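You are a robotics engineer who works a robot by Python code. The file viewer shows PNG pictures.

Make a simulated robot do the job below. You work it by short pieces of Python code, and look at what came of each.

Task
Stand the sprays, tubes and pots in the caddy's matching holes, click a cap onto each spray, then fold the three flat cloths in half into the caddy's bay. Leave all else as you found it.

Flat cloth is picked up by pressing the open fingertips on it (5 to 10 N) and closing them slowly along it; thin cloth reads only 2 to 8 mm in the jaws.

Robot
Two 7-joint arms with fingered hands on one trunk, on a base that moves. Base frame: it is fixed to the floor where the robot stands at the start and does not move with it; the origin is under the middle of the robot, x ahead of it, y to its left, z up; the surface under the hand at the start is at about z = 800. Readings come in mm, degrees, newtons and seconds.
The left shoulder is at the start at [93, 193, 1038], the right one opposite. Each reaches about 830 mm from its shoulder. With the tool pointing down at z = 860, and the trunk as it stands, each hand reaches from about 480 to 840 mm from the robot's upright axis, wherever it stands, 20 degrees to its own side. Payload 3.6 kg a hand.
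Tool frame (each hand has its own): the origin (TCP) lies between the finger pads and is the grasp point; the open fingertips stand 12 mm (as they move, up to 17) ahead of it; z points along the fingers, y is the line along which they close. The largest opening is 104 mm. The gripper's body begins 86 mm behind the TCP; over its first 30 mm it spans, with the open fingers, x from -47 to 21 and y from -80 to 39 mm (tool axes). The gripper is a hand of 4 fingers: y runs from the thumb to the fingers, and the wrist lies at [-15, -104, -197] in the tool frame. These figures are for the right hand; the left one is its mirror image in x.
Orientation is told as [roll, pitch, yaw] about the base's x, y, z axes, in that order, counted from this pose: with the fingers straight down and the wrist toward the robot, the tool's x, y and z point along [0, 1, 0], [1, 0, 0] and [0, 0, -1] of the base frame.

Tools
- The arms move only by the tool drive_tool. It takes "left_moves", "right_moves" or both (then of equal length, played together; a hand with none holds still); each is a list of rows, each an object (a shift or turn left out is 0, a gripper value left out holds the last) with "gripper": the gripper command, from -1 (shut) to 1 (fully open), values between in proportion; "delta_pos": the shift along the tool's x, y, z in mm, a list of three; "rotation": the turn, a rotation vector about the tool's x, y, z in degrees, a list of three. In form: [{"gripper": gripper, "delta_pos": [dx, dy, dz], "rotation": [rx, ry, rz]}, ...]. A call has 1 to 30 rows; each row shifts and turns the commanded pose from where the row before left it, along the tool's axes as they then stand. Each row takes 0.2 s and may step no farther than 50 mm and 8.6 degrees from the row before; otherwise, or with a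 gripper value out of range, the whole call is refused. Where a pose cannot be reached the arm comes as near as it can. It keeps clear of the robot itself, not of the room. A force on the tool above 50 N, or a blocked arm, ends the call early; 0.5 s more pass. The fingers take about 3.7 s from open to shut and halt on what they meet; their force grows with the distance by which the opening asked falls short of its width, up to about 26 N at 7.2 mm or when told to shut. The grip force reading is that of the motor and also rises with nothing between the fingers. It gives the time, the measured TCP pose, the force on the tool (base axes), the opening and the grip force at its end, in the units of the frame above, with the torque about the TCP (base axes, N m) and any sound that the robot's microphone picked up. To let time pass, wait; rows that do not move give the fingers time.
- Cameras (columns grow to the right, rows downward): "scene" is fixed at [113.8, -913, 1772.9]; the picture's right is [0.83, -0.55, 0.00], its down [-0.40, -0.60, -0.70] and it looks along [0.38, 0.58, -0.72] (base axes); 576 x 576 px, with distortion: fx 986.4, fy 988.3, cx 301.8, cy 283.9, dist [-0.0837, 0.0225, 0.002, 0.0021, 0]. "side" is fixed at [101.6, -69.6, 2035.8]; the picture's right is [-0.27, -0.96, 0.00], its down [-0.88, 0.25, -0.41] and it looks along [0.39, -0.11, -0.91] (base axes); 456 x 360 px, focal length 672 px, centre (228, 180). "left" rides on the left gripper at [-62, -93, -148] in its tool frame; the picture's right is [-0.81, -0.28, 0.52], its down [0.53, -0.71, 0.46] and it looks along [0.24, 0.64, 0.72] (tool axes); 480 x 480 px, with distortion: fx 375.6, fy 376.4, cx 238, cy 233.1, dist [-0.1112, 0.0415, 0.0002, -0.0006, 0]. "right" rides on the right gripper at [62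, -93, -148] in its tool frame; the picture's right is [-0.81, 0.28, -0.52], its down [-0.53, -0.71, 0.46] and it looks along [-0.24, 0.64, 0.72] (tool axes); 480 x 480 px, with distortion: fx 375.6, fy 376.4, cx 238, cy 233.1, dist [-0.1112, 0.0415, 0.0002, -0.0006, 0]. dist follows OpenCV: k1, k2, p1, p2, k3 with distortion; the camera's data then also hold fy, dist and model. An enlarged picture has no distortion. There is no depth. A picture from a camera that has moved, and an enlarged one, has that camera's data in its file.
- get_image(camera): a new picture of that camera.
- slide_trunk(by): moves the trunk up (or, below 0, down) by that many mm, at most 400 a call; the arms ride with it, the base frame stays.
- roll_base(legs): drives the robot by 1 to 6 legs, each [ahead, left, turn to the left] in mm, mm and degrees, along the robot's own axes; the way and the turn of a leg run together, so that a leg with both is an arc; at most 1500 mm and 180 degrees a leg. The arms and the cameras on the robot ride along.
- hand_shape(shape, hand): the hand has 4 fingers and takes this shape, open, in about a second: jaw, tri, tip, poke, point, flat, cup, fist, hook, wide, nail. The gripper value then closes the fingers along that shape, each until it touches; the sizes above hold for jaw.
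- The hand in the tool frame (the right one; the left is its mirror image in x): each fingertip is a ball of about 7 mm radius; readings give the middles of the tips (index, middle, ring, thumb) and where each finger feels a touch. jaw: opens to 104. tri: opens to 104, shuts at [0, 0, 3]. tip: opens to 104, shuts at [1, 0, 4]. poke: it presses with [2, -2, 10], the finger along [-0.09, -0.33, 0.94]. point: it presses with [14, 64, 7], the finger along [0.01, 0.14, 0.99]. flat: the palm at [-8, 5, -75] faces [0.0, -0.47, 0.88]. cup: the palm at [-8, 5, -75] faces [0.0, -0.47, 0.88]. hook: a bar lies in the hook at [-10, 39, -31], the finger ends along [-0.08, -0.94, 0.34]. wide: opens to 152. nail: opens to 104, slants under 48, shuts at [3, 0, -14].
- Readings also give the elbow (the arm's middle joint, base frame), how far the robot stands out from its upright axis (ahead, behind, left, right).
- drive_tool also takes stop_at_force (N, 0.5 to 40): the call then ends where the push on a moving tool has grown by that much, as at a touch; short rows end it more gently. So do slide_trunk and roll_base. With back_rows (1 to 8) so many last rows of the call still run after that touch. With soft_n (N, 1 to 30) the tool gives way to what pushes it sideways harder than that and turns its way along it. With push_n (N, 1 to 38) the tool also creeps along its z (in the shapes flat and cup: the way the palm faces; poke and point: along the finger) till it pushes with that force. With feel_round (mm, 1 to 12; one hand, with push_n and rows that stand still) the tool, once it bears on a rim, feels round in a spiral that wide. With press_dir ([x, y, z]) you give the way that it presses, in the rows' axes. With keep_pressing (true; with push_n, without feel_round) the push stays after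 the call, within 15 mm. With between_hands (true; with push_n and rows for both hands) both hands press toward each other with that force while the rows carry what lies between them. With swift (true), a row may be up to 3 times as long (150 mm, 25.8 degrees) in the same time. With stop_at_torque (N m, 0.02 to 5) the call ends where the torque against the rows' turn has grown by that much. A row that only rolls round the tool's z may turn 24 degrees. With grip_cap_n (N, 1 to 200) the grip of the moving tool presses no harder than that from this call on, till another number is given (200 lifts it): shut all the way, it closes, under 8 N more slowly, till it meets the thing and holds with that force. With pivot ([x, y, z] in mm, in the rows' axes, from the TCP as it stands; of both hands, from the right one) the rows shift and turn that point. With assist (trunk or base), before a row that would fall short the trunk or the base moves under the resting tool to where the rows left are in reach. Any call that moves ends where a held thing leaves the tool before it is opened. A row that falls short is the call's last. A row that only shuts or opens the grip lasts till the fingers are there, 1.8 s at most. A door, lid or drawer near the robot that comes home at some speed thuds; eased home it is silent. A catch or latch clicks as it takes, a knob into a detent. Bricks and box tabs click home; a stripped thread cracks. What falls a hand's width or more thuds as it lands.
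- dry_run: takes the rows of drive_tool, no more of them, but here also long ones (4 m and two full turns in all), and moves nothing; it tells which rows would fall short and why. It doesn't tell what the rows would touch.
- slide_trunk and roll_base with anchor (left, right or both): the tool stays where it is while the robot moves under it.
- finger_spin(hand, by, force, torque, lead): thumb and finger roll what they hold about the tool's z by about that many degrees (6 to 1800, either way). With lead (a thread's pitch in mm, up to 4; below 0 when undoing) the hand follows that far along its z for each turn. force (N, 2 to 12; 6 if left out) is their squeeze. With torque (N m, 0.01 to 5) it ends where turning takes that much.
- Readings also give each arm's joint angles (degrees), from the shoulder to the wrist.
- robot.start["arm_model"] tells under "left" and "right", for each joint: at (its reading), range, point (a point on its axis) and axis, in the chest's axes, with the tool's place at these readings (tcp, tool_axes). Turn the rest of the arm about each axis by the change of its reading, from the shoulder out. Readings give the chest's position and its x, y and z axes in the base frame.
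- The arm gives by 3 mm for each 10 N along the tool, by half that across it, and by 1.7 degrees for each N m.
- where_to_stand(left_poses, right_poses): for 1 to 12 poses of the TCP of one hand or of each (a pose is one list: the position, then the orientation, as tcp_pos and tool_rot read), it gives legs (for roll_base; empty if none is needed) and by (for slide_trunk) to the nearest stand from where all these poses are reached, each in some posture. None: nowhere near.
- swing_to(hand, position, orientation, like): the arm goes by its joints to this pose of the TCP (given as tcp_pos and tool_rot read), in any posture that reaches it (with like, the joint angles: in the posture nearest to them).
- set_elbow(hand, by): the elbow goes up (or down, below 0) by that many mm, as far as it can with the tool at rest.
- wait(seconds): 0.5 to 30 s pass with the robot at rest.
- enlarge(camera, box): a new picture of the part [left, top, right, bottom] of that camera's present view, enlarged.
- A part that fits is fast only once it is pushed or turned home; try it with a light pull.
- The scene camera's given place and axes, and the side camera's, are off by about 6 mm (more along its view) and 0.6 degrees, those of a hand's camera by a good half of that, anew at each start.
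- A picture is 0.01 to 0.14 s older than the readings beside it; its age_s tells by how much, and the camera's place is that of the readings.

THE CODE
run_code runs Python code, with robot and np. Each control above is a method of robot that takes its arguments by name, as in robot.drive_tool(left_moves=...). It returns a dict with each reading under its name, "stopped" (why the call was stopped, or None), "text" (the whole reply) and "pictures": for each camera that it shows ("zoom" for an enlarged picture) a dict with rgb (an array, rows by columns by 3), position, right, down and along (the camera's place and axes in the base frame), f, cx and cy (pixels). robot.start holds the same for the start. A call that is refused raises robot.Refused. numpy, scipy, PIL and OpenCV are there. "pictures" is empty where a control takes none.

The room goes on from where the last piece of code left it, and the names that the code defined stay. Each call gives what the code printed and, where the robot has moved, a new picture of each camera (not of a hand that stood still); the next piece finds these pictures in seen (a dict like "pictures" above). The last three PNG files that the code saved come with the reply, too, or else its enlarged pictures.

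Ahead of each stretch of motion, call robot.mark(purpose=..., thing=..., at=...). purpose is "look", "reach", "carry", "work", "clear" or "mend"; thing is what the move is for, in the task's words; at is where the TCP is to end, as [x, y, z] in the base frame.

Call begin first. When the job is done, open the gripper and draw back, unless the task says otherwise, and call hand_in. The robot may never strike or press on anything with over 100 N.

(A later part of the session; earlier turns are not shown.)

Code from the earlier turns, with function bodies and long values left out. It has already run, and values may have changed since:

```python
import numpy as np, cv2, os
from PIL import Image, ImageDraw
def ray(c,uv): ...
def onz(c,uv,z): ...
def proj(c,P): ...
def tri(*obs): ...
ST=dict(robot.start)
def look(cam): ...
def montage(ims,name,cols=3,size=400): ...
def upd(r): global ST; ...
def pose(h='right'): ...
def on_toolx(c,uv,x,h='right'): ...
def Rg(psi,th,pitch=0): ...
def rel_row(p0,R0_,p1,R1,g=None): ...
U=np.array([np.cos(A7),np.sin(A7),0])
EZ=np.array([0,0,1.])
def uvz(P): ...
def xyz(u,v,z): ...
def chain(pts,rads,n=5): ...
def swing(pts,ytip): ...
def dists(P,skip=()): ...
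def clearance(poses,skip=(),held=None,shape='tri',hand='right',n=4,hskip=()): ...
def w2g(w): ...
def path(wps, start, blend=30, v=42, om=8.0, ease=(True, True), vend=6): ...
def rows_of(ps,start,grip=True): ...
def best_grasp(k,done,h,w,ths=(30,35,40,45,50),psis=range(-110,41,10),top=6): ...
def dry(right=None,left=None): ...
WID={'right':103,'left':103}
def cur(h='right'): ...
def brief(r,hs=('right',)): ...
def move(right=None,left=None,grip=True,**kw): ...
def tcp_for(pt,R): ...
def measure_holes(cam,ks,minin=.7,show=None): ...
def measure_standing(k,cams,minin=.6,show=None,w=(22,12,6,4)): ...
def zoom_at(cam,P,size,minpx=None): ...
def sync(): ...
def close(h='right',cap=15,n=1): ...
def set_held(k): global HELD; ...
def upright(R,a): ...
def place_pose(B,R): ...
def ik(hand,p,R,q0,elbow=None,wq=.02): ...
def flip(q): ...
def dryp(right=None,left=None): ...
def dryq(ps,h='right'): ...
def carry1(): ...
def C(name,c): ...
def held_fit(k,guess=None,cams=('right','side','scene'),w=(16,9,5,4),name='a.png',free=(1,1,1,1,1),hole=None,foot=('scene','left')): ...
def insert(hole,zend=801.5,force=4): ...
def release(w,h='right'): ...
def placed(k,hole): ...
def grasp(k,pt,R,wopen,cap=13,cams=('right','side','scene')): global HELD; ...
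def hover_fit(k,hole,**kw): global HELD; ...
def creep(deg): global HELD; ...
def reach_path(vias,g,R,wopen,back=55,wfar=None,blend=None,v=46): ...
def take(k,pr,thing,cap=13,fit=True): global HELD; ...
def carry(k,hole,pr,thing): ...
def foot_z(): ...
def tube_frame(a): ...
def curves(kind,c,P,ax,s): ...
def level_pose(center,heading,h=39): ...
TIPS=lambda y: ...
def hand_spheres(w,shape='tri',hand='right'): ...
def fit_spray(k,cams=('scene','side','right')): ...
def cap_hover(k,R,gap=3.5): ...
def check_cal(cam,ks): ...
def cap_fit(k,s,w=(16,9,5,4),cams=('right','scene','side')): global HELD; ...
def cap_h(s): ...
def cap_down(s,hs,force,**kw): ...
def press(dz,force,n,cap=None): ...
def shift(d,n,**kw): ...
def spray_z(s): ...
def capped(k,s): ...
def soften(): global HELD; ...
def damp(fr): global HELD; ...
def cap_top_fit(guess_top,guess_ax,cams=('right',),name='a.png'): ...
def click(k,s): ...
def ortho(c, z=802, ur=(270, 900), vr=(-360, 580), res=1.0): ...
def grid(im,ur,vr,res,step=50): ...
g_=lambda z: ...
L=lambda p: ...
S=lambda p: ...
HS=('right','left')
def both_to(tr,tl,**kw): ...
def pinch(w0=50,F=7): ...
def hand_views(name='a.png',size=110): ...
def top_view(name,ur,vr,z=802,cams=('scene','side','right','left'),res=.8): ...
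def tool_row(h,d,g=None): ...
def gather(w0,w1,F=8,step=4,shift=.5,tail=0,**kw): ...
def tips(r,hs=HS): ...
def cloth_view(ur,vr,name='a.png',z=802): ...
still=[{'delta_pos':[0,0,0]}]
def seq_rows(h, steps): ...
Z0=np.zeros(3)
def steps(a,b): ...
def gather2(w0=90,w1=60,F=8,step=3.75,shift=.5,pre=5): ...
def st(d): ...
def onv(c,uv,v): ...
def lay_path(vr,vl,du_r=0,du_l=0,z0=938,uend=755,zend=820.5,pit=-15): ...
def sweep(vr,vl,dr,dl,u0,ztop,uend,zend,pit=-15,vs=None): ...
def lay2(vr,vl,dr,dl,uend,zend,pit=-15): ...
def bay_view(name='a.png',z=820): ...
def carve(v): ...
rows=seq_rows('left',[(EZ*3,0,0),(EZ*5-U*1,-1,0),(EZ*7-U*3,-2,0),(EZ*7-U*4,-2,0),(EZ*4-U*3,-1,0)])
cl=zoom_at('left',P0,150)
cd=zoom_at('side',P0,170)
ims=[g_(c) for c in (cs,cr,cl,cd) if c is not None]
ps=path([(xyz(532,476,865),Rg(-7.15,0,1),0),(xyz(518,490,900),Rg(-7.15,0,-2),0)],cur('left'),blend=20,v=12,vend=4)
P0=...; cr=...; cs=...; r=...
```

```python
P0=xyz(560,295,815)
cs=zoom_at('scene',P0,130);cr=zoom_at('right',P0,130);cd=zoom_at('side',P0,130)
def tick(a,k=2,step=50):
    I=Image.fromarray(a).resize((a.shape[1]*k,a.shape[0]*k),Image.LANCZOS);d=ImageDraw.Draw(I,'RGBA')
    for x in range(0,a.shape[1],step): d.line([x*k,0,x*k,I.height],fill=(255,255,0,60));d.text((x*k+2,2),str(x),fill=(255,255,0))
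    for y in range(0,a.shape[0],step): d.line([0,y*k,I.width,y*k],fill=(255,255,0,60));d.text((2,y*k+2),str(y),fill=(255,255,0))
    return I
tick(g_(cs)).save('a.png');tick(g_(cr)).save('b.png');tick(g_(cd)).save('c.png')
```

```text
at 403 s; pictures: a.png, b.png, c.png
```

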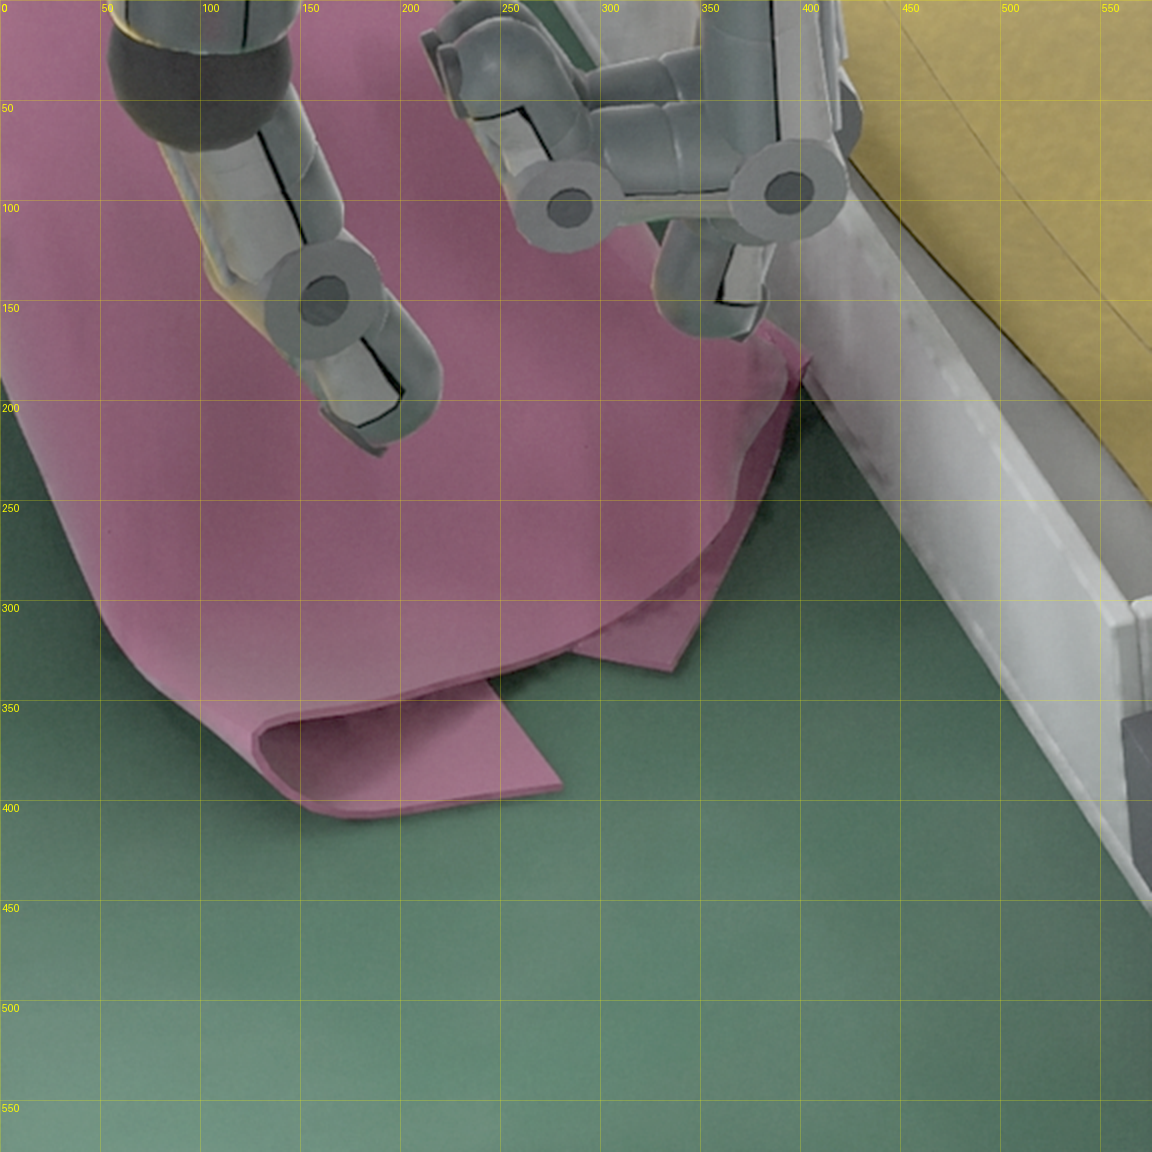

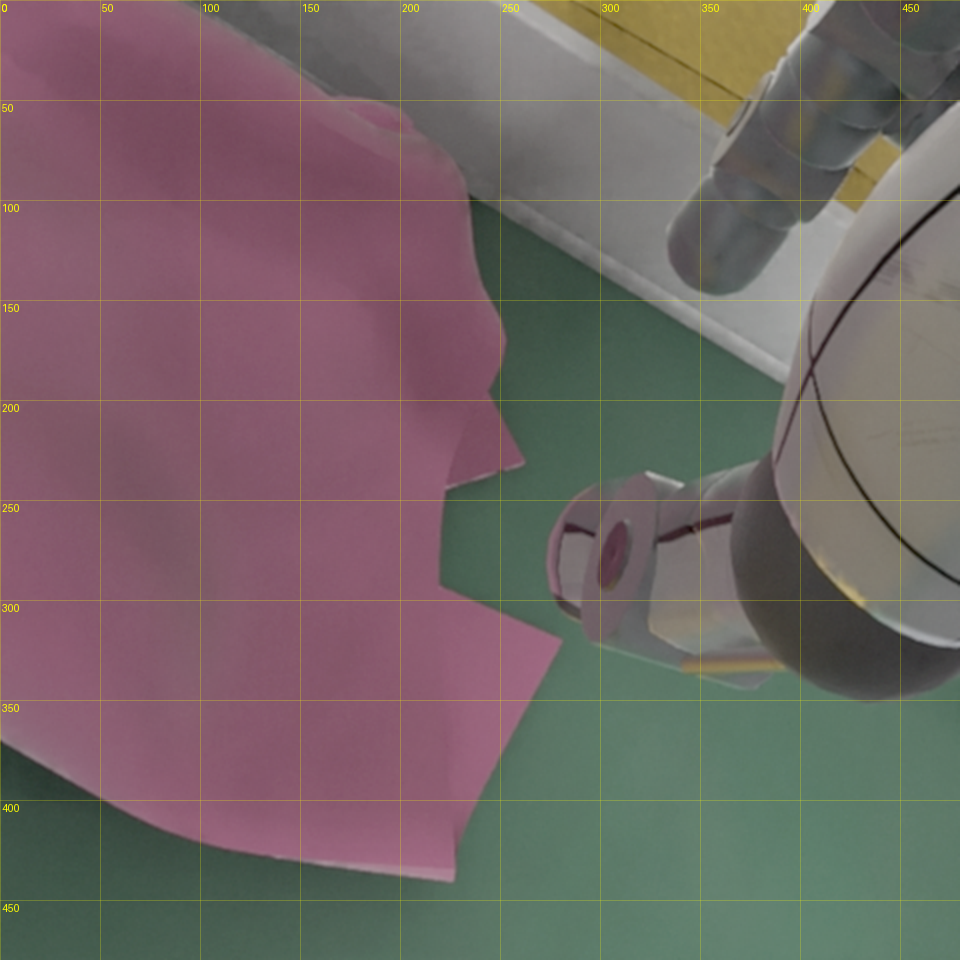

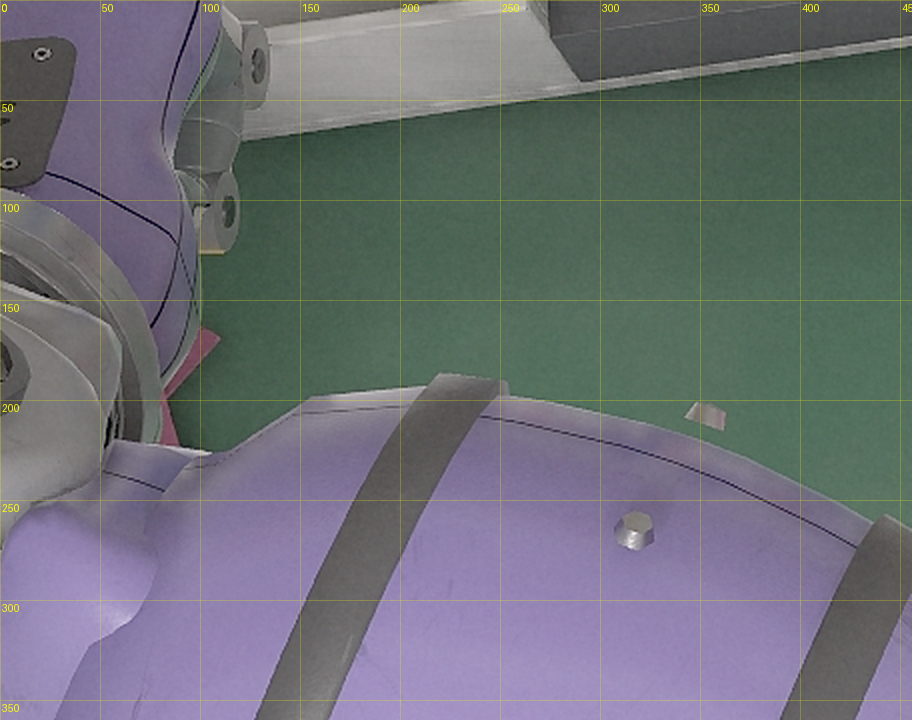

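```python
Cs,Cr=C('scene',cs),C('right',cr)
es=np.array([(281,393),(230,401),(180,409),(155,405),(138,392),(127,372),(135,361),(180,351),(240,337),(285,322),(320,302),(350,277),(366,252),(372,222),(386,203),(393,187),(385,170)],float)
er=np.array([(281,320),(255,370),(232,412),(227,440),(226,400),(223,350),(220,293),(222,245),(232,215),(244,196),(253,170),(240,135),(234,100),(226,80),(208,66)],float)
def dens(e,n=400):
    s=np.r_[0,np.cumsum(np.linalg.norm(np.diff(e,axis=0),axis=1))];t=np.linspace(0,s[-1],n);return np.c_[np.interp(t,s,e[:,0]),np.interp(t,s,e[:,1])]
ER=dens(er)
for p in es:
    res=[tri((Cs,p),(Cr,q)) for q in ER];e=np.array([x[1].sum() for x in res])
    idx=[i for i in range(len(e)) if e[i]<2.5 and e[i]==e[max(0,i-8):i+9].min()]
    print(p,[(ER[i].round().tolist(),uvz(res[i][0]).round().tolist(),round(e[i],1)) for i in idx])
print('far corner',[np.round(x,1) for x in (uvz(tri((Cs,(336,335)),(Cr,(262,231)))[0]),)])
print('far bend',uvz(tri((Cs,(404,180)),(Cr,(203,57)))[0]),tri((Cs,(404,180)),(Cr,(203,57)))[1])
```

```text
[281. 393.] [([280.0, 322.0], [547.0, 272.0, 802.0], np.float64(0.1)), ([220.0, 294.0], [552.0, 288.0, 789.0], np.float64(0.0))]
[230. 401.] [([258.0, 363.0], [534.0, 274.0, 803.0], np.float64(0.1)), ([223.0, 346.0], [536.0, 283.0, 795.0], np.float64(0.0))]
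[180. 409.] [([235.0, 406.0], [521.0, 276.0, 803.0], np.float64(0.0)), ([226.0, 401.0], [522.0, 278.0, 801.0], np.float64(0.1))]
[155. 405.] [([229.0, 428.0], [515.0, 277.0, 806.0], np.float64(0.0)), ([227.0, 426.0], [515.0, 278.0, 806.0], np.float64(0.1))]
[138. 392.] [([227.0, 438.0], [511.0, 278.0, 811.0], np.float64(0.0))]
[127. 372.] [([227.0, 438.0], [510.0, 280.0, 816.0], np.float64(0.1))]
[135. 361.] [([230.0, 424.0], [513.0, 282.0, 818.0], np.float64(0.1)), ([227.0, 422.0], [513.0, 282.0, 818.0], np.float64(0.1))]
[180. 351.] [([251.0, 377.0], [524.0, 280.0, 818.0], np.float64(0.0)), ([224.0, 364.0], [526.0, 287.0, 813.0], np.float64(0.0))]
[240. 337.] [([280.0, 322.0], [540.0, 278.0, 819.0], np.float64(0.1)), ([220.0, 296.0], [544.0, 293.0, 807.0], np.float64(0.1))]
[285. 322.] [([222.0, 247.0], [558.0, 297.0, 804.0], np.float64(0.2))]
[320. 302.] [([234.0, 212.0], [568.0, 298.0, 806.0], np.float64(0.0))]
[350. 277.] [([249.0, 180.0], [578.0, 299.0, 811.0], np.float64(0.1))]
[366. 252.] [([246.0, 150.0], [584.0, 304.0, 813.0], np.float64(0.0))]
[372. 222.] [([238.0, 123.0], [589.0, 311.0, 817.0], np.float64(0.0))]
[386. 203.] [([233.0, 98.0], [595.0, 316.0, 818.0], np.float64(0.1))]
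[393. 187.] [([226.0, 80.0], [599.0, 320.0, 819.0], np.float64(0.0))]
[385. 170.] [([208.0, 66.0], [599.0, 327.0, 820.0], np.float64(0.0))]
far corner [array([568.6, 287.1, 803.4])]
far bend [604.8 329.1 813.6] [0.4 0.4]
at 403 s; pictures: none, as the robot has not moved
```

```python
robot.mark(purpose='mend',thing='pink cloth',at=xyz(470,502,898).tolist())
ps=path([(xyz(470,502,898),Rg(-7.15,0,-2),0)],cur('left'),v=12,vend=4)
if dryp(left=ps):
    r=move(None,ps,grip=False);tips(r,('left',))
    P0=xyz(540,315,815)
    cs=zoom_at('scene',P0,150);cr=zoom_at('right',P0,130)
    montage([g_(zoom_at('scene',xyz(520,370,830),320)),g_(look('right')),g_(look('left')),g_(zoom_at('left',pose('left')[0],110))],'c.png',2,600)
    tick(g_(cs)).save('a.png')
    if cr is not None: tick(g_(cr)).save('b.png')
```

```text
every row is in reach
t=404.5 stopped=None
 left p=[528.6, 438.8, 897.9] rot=[0.1, -2.1, -7.2] F=[-0.3, -0.1, 0.4] T=[0.02, 0.0, 0.0] w=10.1 gf=11.4 elbow=[370.0, 736.0, 996.0] q=[111.6, 44.3, -63.5, 125.0, 52.6, -97.8, 68.9]
  left joints allow a turn about the tool's z of: [220.0, -110.0]
left [469.9 501.2 897.9] [[479.2, 499.4, 894.9], [464.3, 508.9, 956.4], [463.2, 527.0, 963.5], [462.6, 500.1, 896.8]]
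at 405 s; pictures: scene, left, side, c.png, a.png, b.png
```

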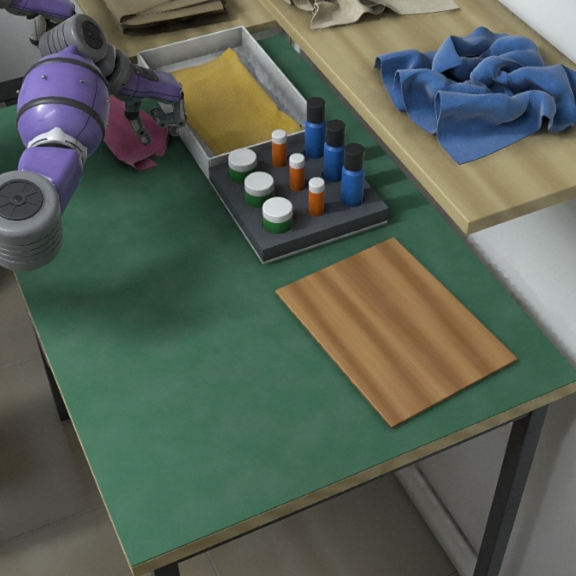

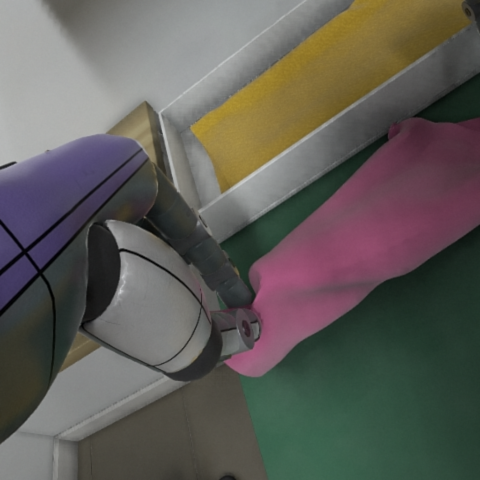

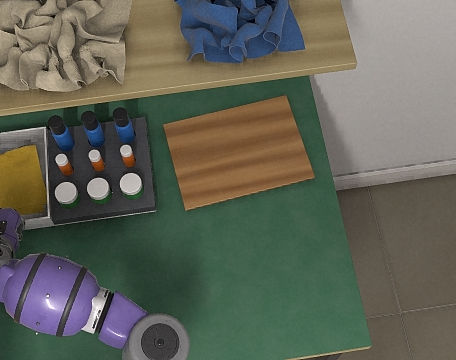

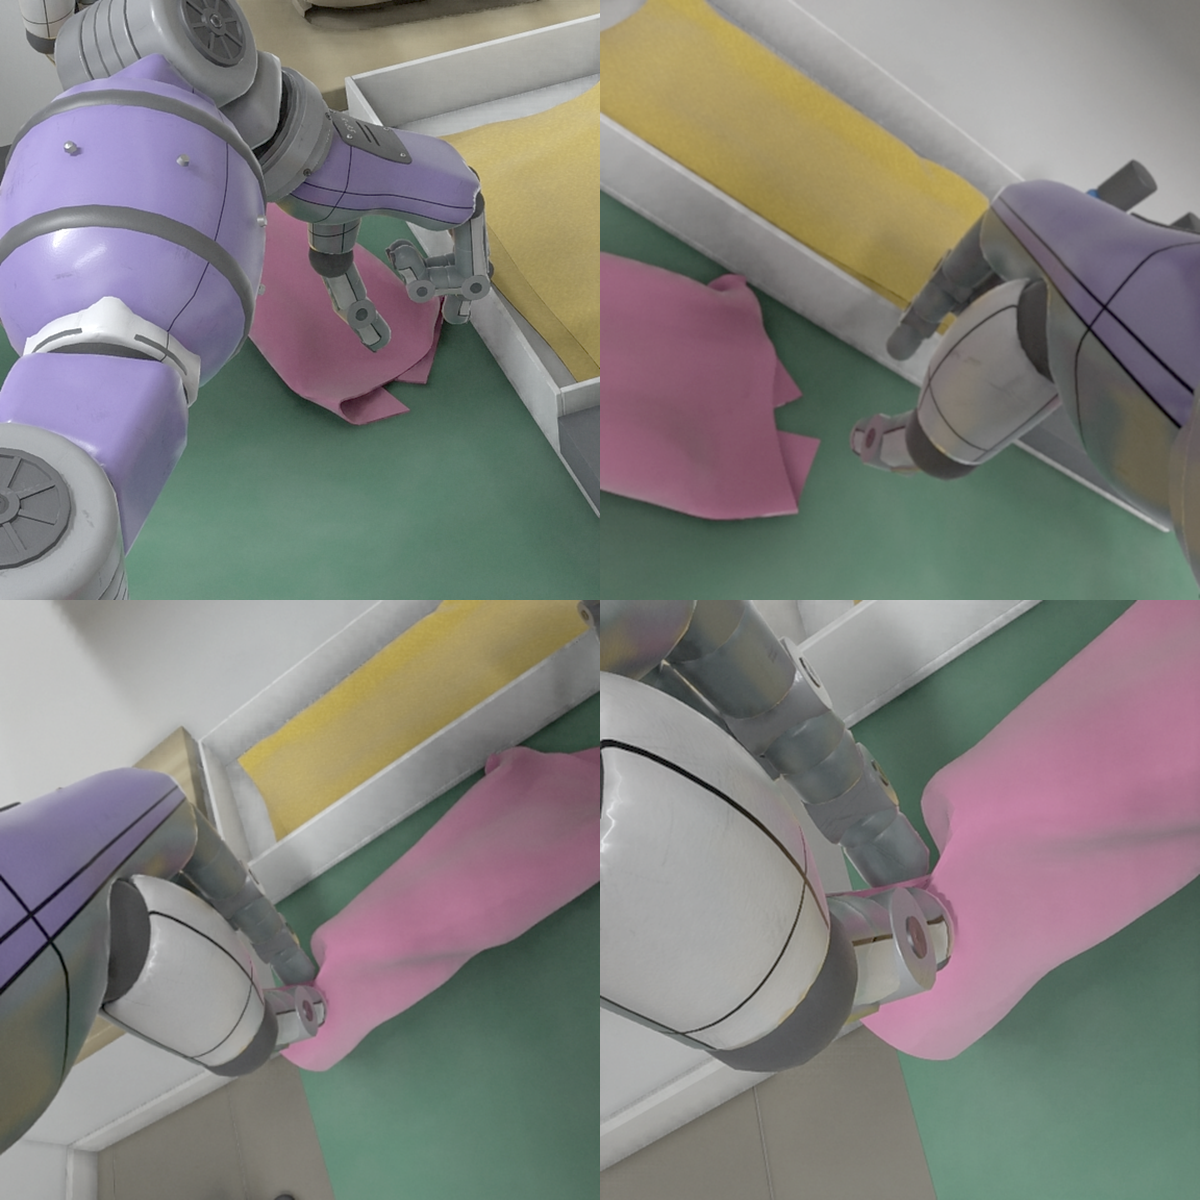

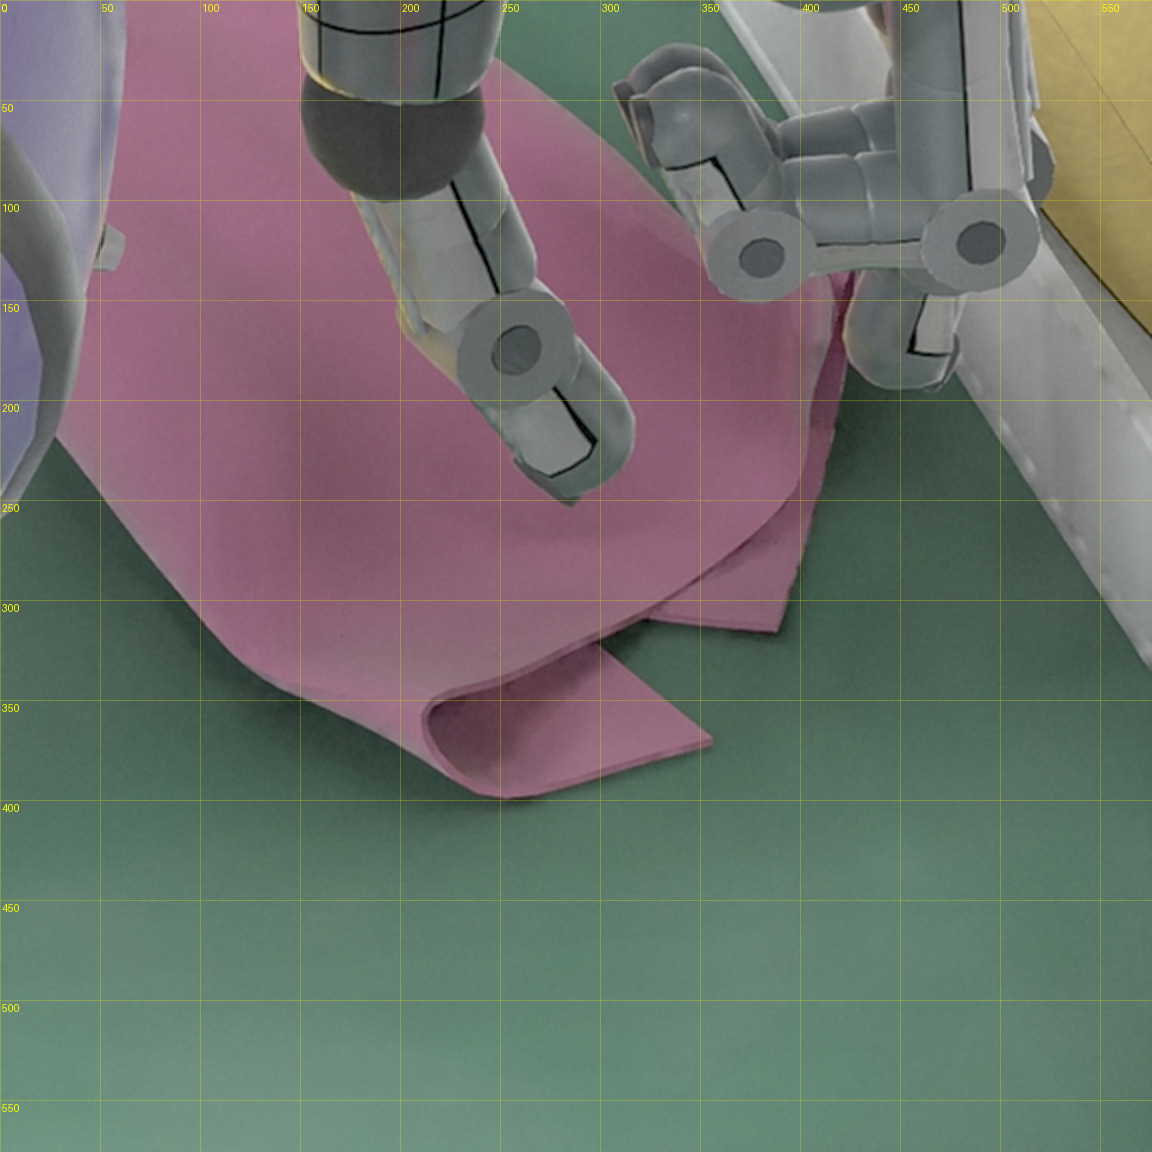

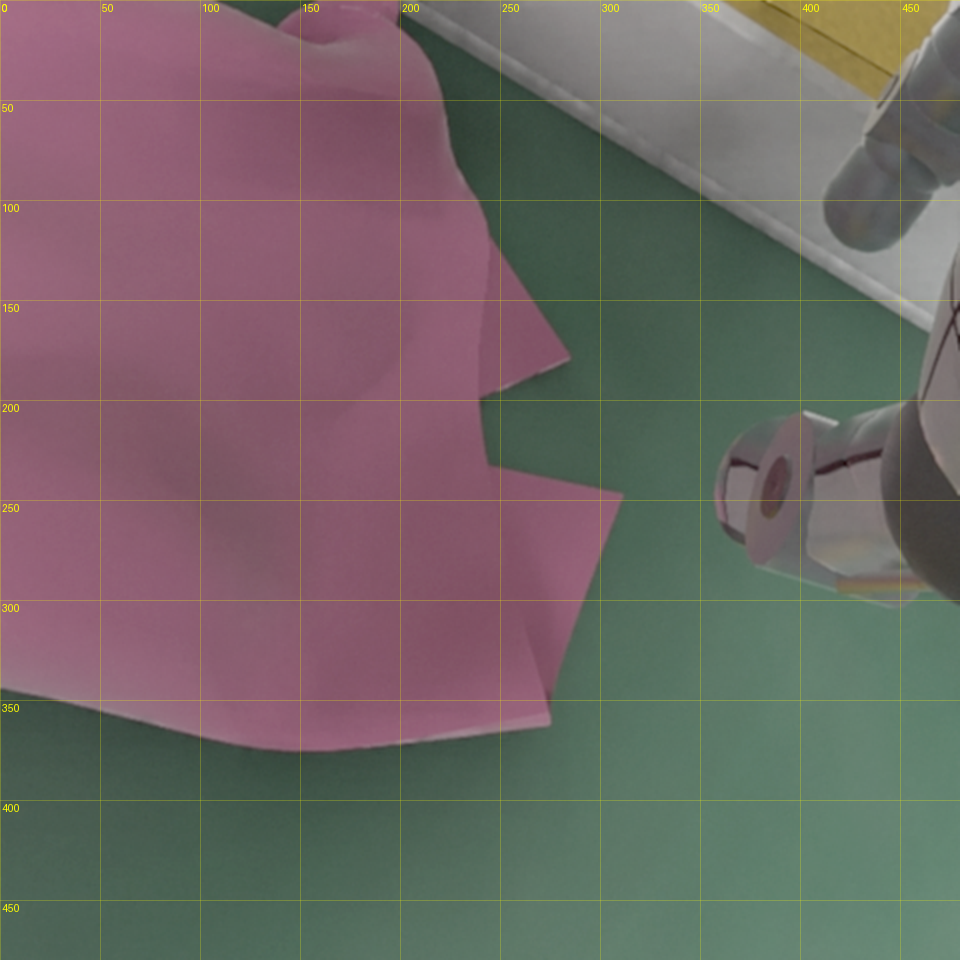

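```python
Cs,Cr=C('scene',cs),C('right',cr)
es=np.array([(356,370),(300,388),(255,399),(232,392),(212,362),(220,346),(260,335),(298,319),(325,305),(360,283),(390,255),(402,232),(405,200),(412,175),(416,153),(410,135)],float)
er=np.array([(311,247),(292,300),(275,350),(275,362),(262,310),(252,265),(244,233),(240,200),(241,160),(245,120),(238,98),(226,75),(221,48),(214,28),(199,13)],float)
ER=dens(er)
for p in es:
    res=[tri((Cs,p),(Cr,q)) for q in ER];e=np.array([x[1].sum() for x in res])
    idx=[i for i in range(len(e)) if e[i]<2.5 and e[i]==e[max(0,i-8):i+9].min()]
    print(p,[(ER[i].round().tolist(),uvz(res[i][0]).round().tolist(),round(float(e[i]),1)) for i in idx])
print('far corner',uvz(tri((Cs,(389,315)),(Cr,(285,179)))[0]))
print('far free edge',uvz(onz(Cs,(325,308),802.5)),uvz(onz(Cr,(240,200),802.5)))
print('near free edge',uvz(onz(Cs,(298,321),802.5)),uvz(onz(Cr,(244,233),802.5)))
print('far side edge',uvz(onz(Cs,(418,215),802.5)),uvz(onz(Cs,(426,140),806)))
```

```text
[356. 370.] [([311.0, 248.0], [549.0, 292.0, 803.0], 0.2), ([242.0, 218.0], [555.0, 313.0, 785.0], 0.0)]
[300. 388.] [([293.0, 297.0], [533.0, 292.0, 803.0], 0.0), ([255.0, 280.0], [536.0, 303.0, 794.0], 0.0)]
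[255. 399.] [([279.0, 339.0], [521.0, 291.0, 804.0], 0.1), ([268.0, 333.0], [521.0, 294.0, 801.0], 0.1)]
[232. 392.] [([275.0, 357.0], [515.0, 292.0, 808.0], 0.1), ([273.0, 355.0], [515.0, 292.0, 807.0], 0.0)]
[212. 362.] [([275.0, 360.0], [512.0, 294.0, 817.0], 0.1)]
[220. 346.] [([278.0, 342.0], [515.0, 296.0, 820.0], 0.1), ([269.0, 339.0], [515.0, 298.0, 818.0], 0.0)]
[260. 335.] [([291.0, 302.0], [526.0, 297.0, 819.0], 0.1), ([257.0, 285.0], [528.0, 306.0, 812.0], 0.1)]
[298. 319.] [([305.0, 264.0], [537.0, 297.0, 820.0], 0.1), ([245.0, 236.0], [541.0, 314.0, 807.0], 0.1)]
[325. 305.] [([240.0, 203.0], [550.0, 319.0, 805.0], 0.0)]
[360. 283.] [([241.0, 163.0], [562.0, 325.0, 804.0], 0.0)]
[390. 255.] [([244.0, 125.0], [573.0, 330.0, 807.0], 0.1)]
[402. 232.] [([239.0, 101.0], [578.0, 335.0, 809.0], 0.0)]
[405. 200.] [([225.0, 72.0], [583.0, 344.0, 812.0], 0.1)]
[412. 175.] [([221.0, 49.0], [587.0, 349.0, 816.0], 0.1)]
[416. 153.] [([215.0, 30.0], [590.0, 354.0, 818.0], 0.0)]
[410. 135.] [([202.0, 16.0], [591.0, 359.0, 821.0], 0.1)]
far corner [564.8 309.6 803.4]
far free edge [550.6 320.9 802.5] [552.1 319.4 802.5]
near free edge [542.2 318.8 802.5] [543.5 313.8 802.5]
far side edge [587.1 348.3 802.5] [599.6 374.6 806. ]
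at 405 s; pictures: none, as the robot has not moved
```

```python
pp=np.array([554.,365.]);yw=-7.15+30
for z,pt in((811,2),(811,0),(825,0)):
    print(z,pt,clearance([(xyz(*pp,z),Rg(yw,0,pt),36)],shape='tip',hand='right'))
wr=[(xyz(556,350,862),Rg(yw-6,0,1),36),(xyz(*pp,840),Rg(yw,0,2),36),(xyz(*pp,818),Rg(yw,0,2),36)]
wl=[(xyz(472,499,884),Rg(-7.15,0,-2),0)]
a,b=both_to(wr,wl,blend=[25,10],v=22,vend=4)
print(len(a));dryp(a,b)
print(clearance(a,shape='tip',hand='right'))
# overlay
def mark_pts(c,name,pts,k=2):
    I=Image.fromarray(g_(c));I=I.resize((I.width*k,I.height*k),Image.LANCZOS);d=ImageDraw.Draw(I)
    for p in pts:
        x,y=proj(C(name,c),p)[0]*k;d.ellipse([x-5,y-5,x+5,y+5],outline=(0,255,255),width=2)
    return np.array(I)
dirn=np.array([np.cos(np.radians(30)),np.sin(np.radians(30))])
pts=[xyz(*(pp+dirn*25),830),xyz(*pp,822),xyz(*(pp-dirn*25),816),xyz(576,333,808)]
c1=zoom_at('right',xyz(550,365,820),150);c2=zoom_at('left',xyz(550,375,820),150);c3=zoom_at('scene',xyz(550,365,820),170)
montage([mark_pts(c,n,pts) for c,n in((c1,'right'),(c2,'left'),(c3,'scene')) if c is not None],'a.png',2,640)
```

```text
811 2 [(-10, 'bayN', 'ring'), (-2, 'table', 'middle'), (126, 'bayR', 'palm'), (132, 'caddy', 'ring')]
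811 0 [(-9, 'bayN', 'ring'), (-1, 'table', 'middle'), (125, 'bayR', 'palm'), (132, 'caddy', 'ring')]
825 0 [(-5, 'bayN', 'ring'), (13, 'table', 'middle'), (128, 'bayR', 'ring'), (132, 'caddy', 'ring')]
8
every row is in reach
[(-8, 'bayN', 'ring'), (5, 'table', 'middle'), (50, 'bayR', 'ring'), (61, 'caddy', 'ring')]
at 405 s; pictures: scene, side, a.png
```

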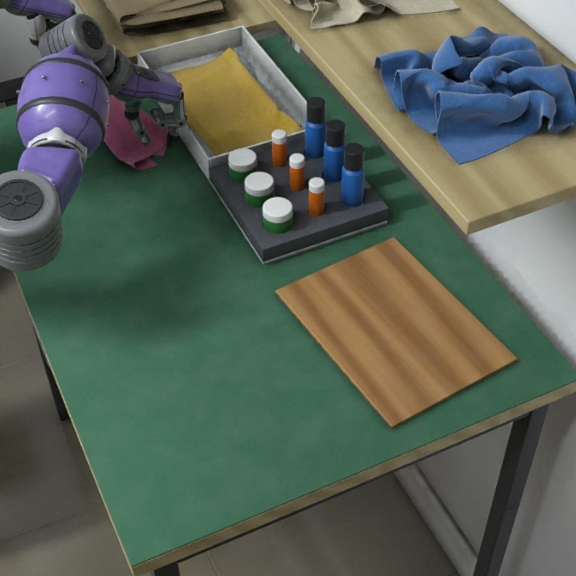

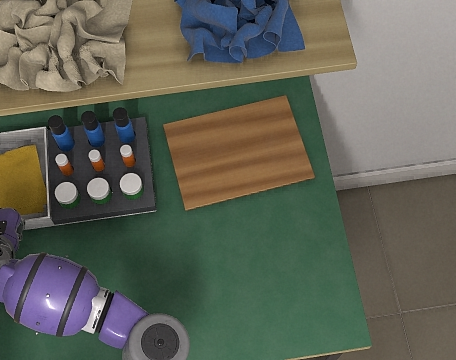

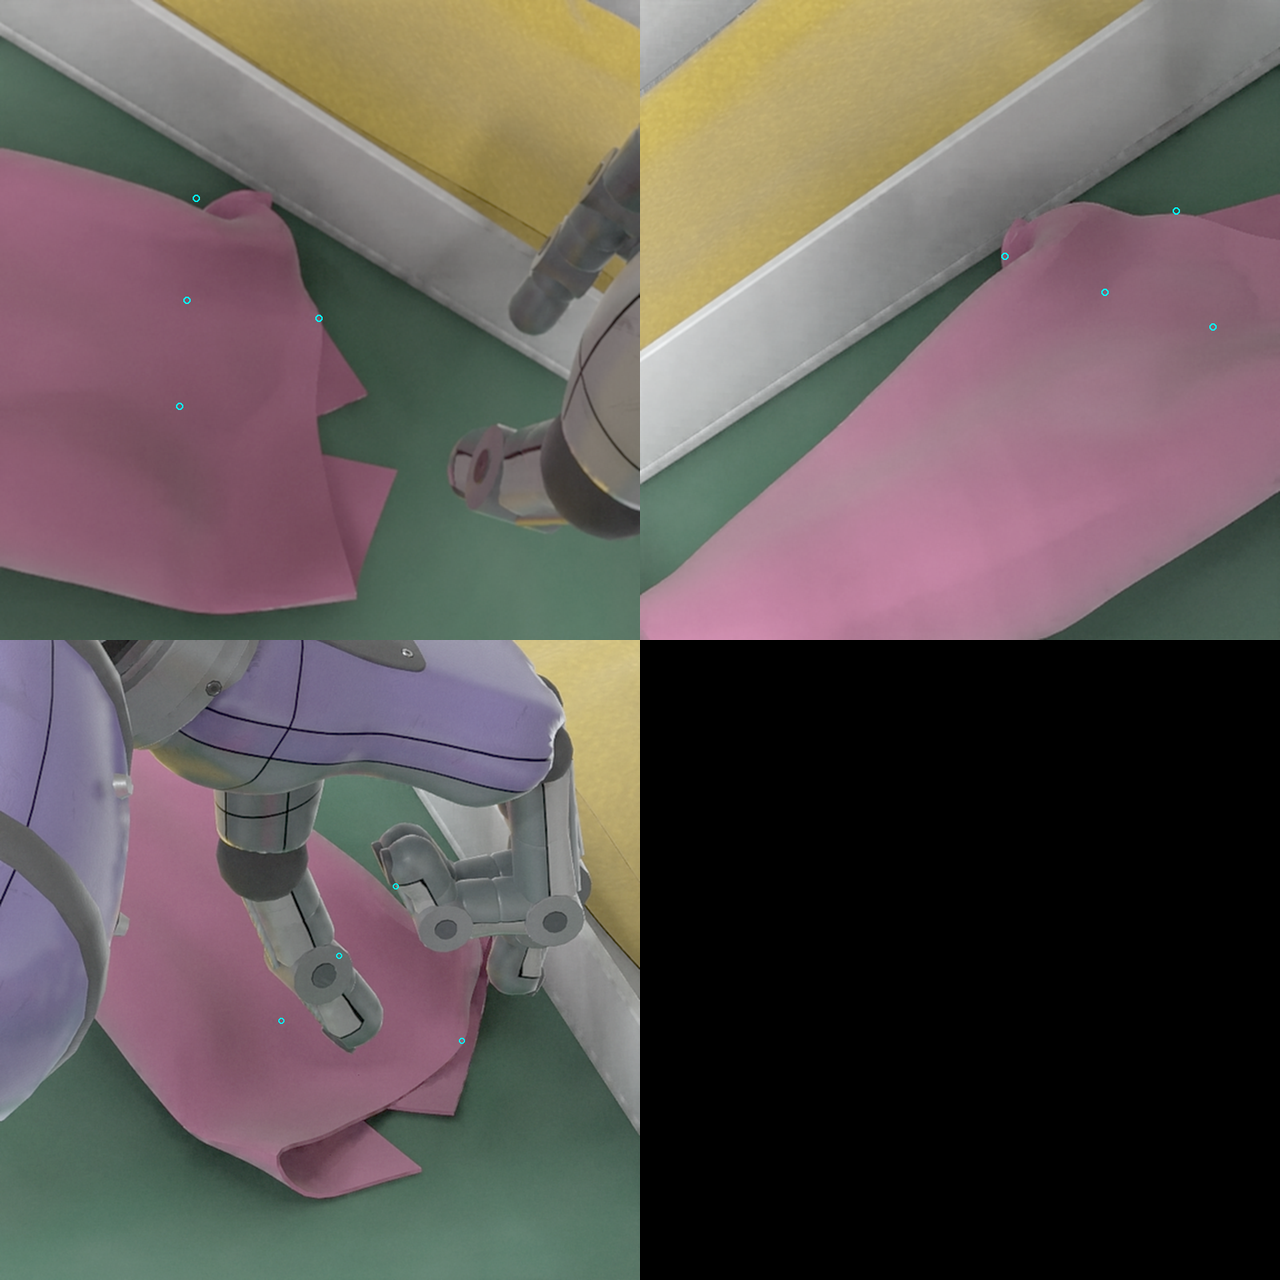

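```python
p,R=pose('right')
def on_toolx(c,uv,x):
    o,d=ray(c,uv);ol=R.T@(o-p);dl=R.T@d;return ol+dl*(x-ol[0])/dl[0]
for x in(-34,-38):
    print(x,'ring PIP',on_toolx(Cs,(491,121),x).round(1),'edge',on_toolx(Cs,(520,115),x).round(1),'DIP',on_toolx(Cs,(381,128),x).round(1))
print('tips',ST['right_fingertips'])
print('index PIP',on_toolx(Cs,(505,85),0).round(1),on_toolx(Cs,(527,82),0).round(1))
```

```text
-34 ring PIP [-34.   22.9 -34. ] edge [-34.   30.6 -33.1] DIP [-34.   -5.3 -41.9]
-38 ring PIP [-38.   21.8 -37.1] edge [-38.   29.4 -36.2] DIP [-38.   -6.4 -45. ]
tips [[0.1, 22.1, 4.0], [-8.6, -4.0, -47.3], [-26.0, -6.6, -55.6], [0.1, -23.1, 3.2]]
index PIP [  0.   37.8 -17.4] [  0.   43.8 -16.2]
at 405 s; pictures: none, as the robot has not moved
```

```python
pp=np.array([553.,364.])
wr=[(xyz(555,350,860),Rg(yw-6,0,1),32),(xyz(*pp,842),Rg(yw,0,2),32),(xyz(*pp,817),Rg(yw,0,2),32)]
wl=[(xyz(472,499,886),Rg(-7.15,0,-2),0)]
a,b=both_to(wr,wl,blend=[22,8],v=18,vend=4)
if dryp(a,b):
    robot.mark(purpose='mend',thing='pink cloth',at=xyz(*pp,811).tolist())
    rr=rows_of(a,cur('right'),True);rl=rows_of(b,cur('left'),False)
    r=upd(robot.drive_tool(right_moves=rr,left_moves=rl));WID['right']=32;brief(r,HS);tips(r)
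    montage([g_(zoom_at('right',pose('right')[0],130)),g_(zoom_at('left',pose('right')[0],130)),g_(zoom_at('scene',pose('right')[0],170)),g_(zoom_at('left',pose('left')[0],110))],'a.png',2,600)
```

```text
every row is in reach
t=406.7 stopped=None
 right p=[594.4, 292.1, 817.2] rot=[-0.2, 2.0, 22.7] F=[0.3, -0.1, 0.7] T=[0.01, 0.02, 0.02] w=29.1 gf=0.1 elbow=[323.0, 25.0, 972.0] q=[109.7, 29.0, -72.3, 94.2, 57.7, -70.9, 33.5]
 left p=[530.6, 436.9, 886.0] rot=[0.1, -2.0, -7.2] F=[-0.2, -0.3, 0.4] T=[0.06, 0.01, 0.02] w=10.1 gf=10.9 elbow=[369.0, 736.0, 990.0] q=[110.1, 44.2, -64.4, 124.8, 50.7, -96.7, 69.0]
  left joints allow a turn about the tool's z of: [220.0, -110.0]
  right joints allow a turn about the tool's z of: [130.0, -90.0]
right [553.4 363.8 817.2] [[573.3, 375.2, 812.3], [555.6, 355.3, 864.6], [562.0, 339.5, 872.4], [532.5, 352.1, 815.0]]
left [472.1 499.5 886. ] [[481.4, 497.7, 883.0], [466.7, 507.2, 944.6], [465.5, 525.3, 951.7], [464.8, 498.5, 884.9]]
at 407 s; pictures: scene, right, left, side, a.png
```

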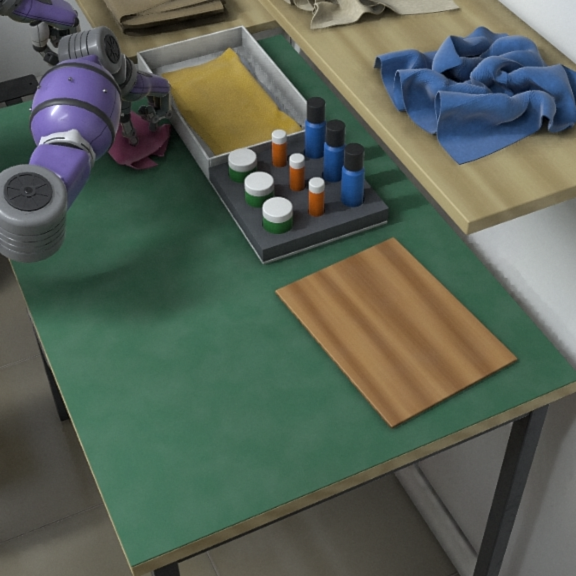

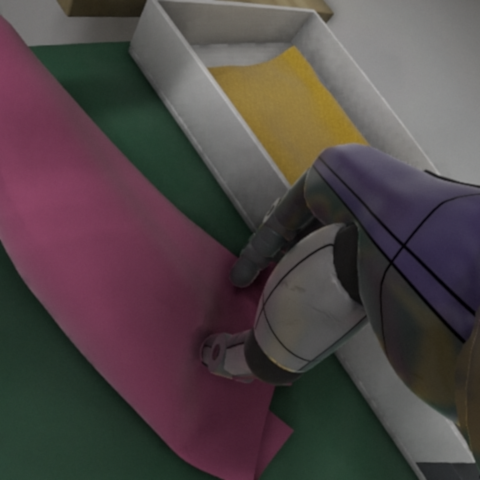

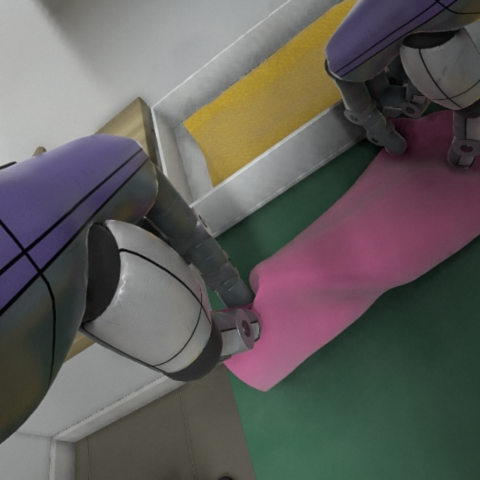

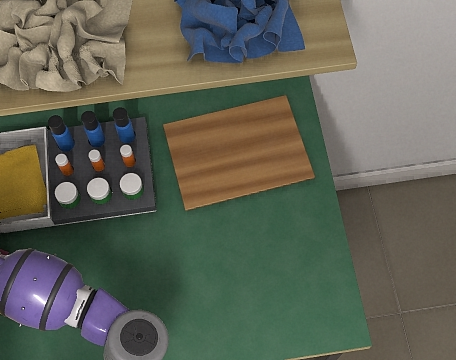

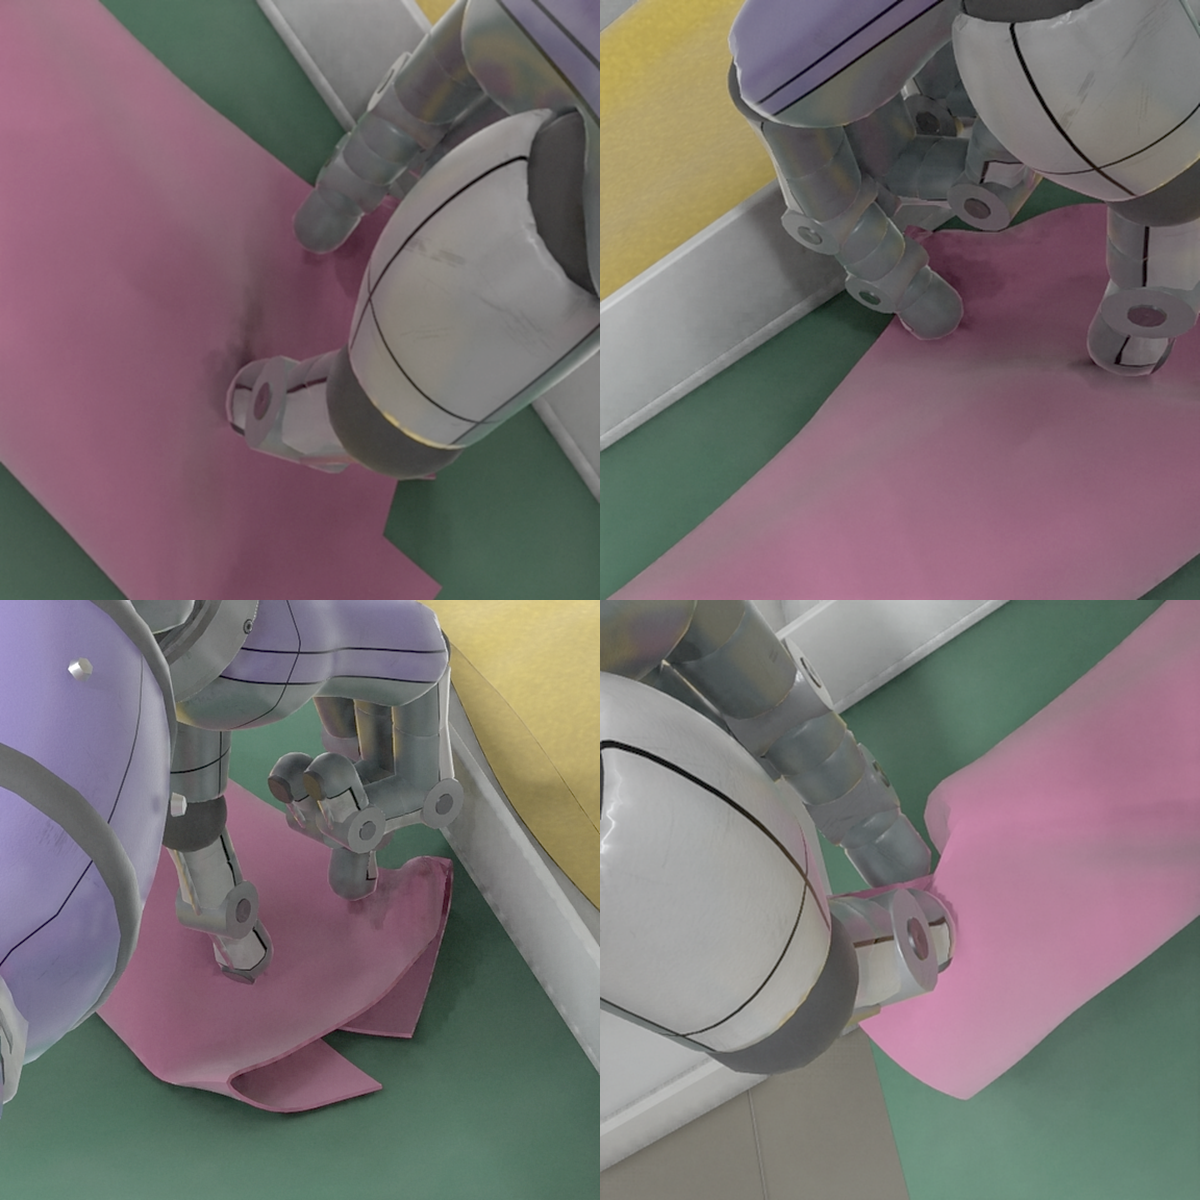

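```python
robot.mark(purpose='mend',thing='pink cloth',at=xyz(*pp,812).tolist())
r=upd(robot.drive_tool(right_moves=still*5,push_n=8));brief(r,('right',));tips(r,('right',))
```

```text
t=408.2 stopped=None
 right p=[595.0, 292.4, 812.5] rot=[-0.1, 1.5, 22.8] F=[2.5, 0.6, 4.8] T=[0.01, -0.05, -0.02] w=28.6 gf=5.0 elbow=[322.0, 24.0, 969.0] q=[109.0, 29.2, -72.4, 94.5, 56.8, -70.0, 33.7]
  left_mean force: [-0.12, -0.18, 0.43]
  right_mean force: [0.91, 0.08, 4.86]
  right joints allow a turn about the tool's z of: [90.0, -90.0]
right [554.  364.2 812.5] [[568.4, 373.9, 809.1], [554.8, 356.0, 862.8], [561.7, 340.1, 870.5], [543.1, 359.0, 812.4]]
at 408 s; pictures: scene, right, side
```

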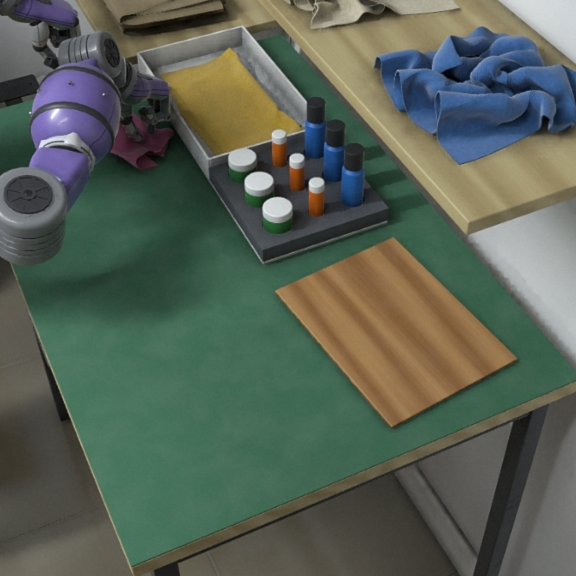

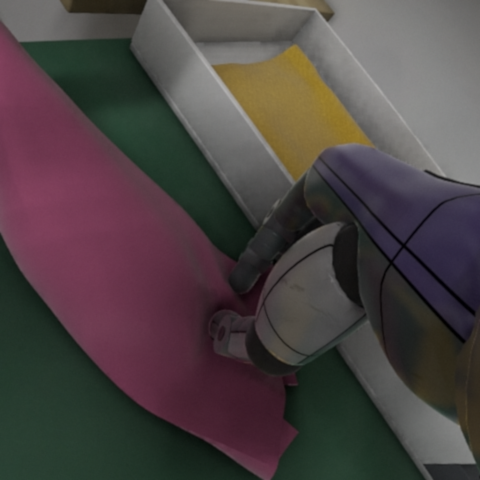

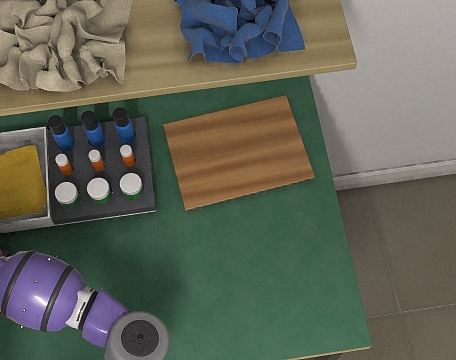

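```python
print(still,Z0,ST['right_touch'] if 'right_touch' in ST else None,r['text'][-900:])
montage([g_(zoom_at('right',pose('right')[0],110)),g_(zoom_at('left',pose('right')[0],110)),g_(zoom_at('scene',pose('right')[0],150)),g_(look('left'))],'a.png',2,600)
```

```text
[{'delta_pos': [0, 0, 0]}] [0. 0. 0.] [None, None, None, [3.1, -29.2, 11.4]] 9, -4.3, -65.8], [-1.1, -7.3, 0.8]]
left_joint angles: [110.1, 44.2, -64.4, 124.8, 50.7, -96.7, 69.0]
left_elbow: [369.0, 736.0, 990.0]
right_tcp_pos: [595.0, 292.4, 812.5]
right_tool_rot: [-0.1, 1.5, 22.8]
right_ft_force: [2.5, 0.6, 4.8]
right_mean force: [0.91, 0.08, 4.86]
right_torque: [0.01, -0.05, -0.02]
right_gripper_width: 28.6
right_gripper_force: 5.0
right_shape: tip
right_fingertips: [[1.2, 17.4, 2.9], [-7.6, -4.7, -50.2], [-24.8, -6.8, -57.8], [0.9, -12.0, 0.4]]
right_joint angles: [109.0, 29.2, -72.4, 94.5, 56.8, -70.0, 33.7]
right_elbow: [322.0, 24.0, 969.0]
right joints allow a turn about the tool's z of: [90.0, -90.0]
trunk travel left (down, up): [-271.0, 265.0]
robot x, y, heading: [-3.6, 384.8, -6.8]
stands out: [660.0, 290.0, 460.0, 390.0]
chest position: [70.4, 378.0, 1054.5]
chest axes: [[0.8061, -0.0983, -0.5835], [0.121, 0.9927, -0.0001], [0.5792, -0.0705, 0.8121]]
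at 408 s; pictures: a.png
```

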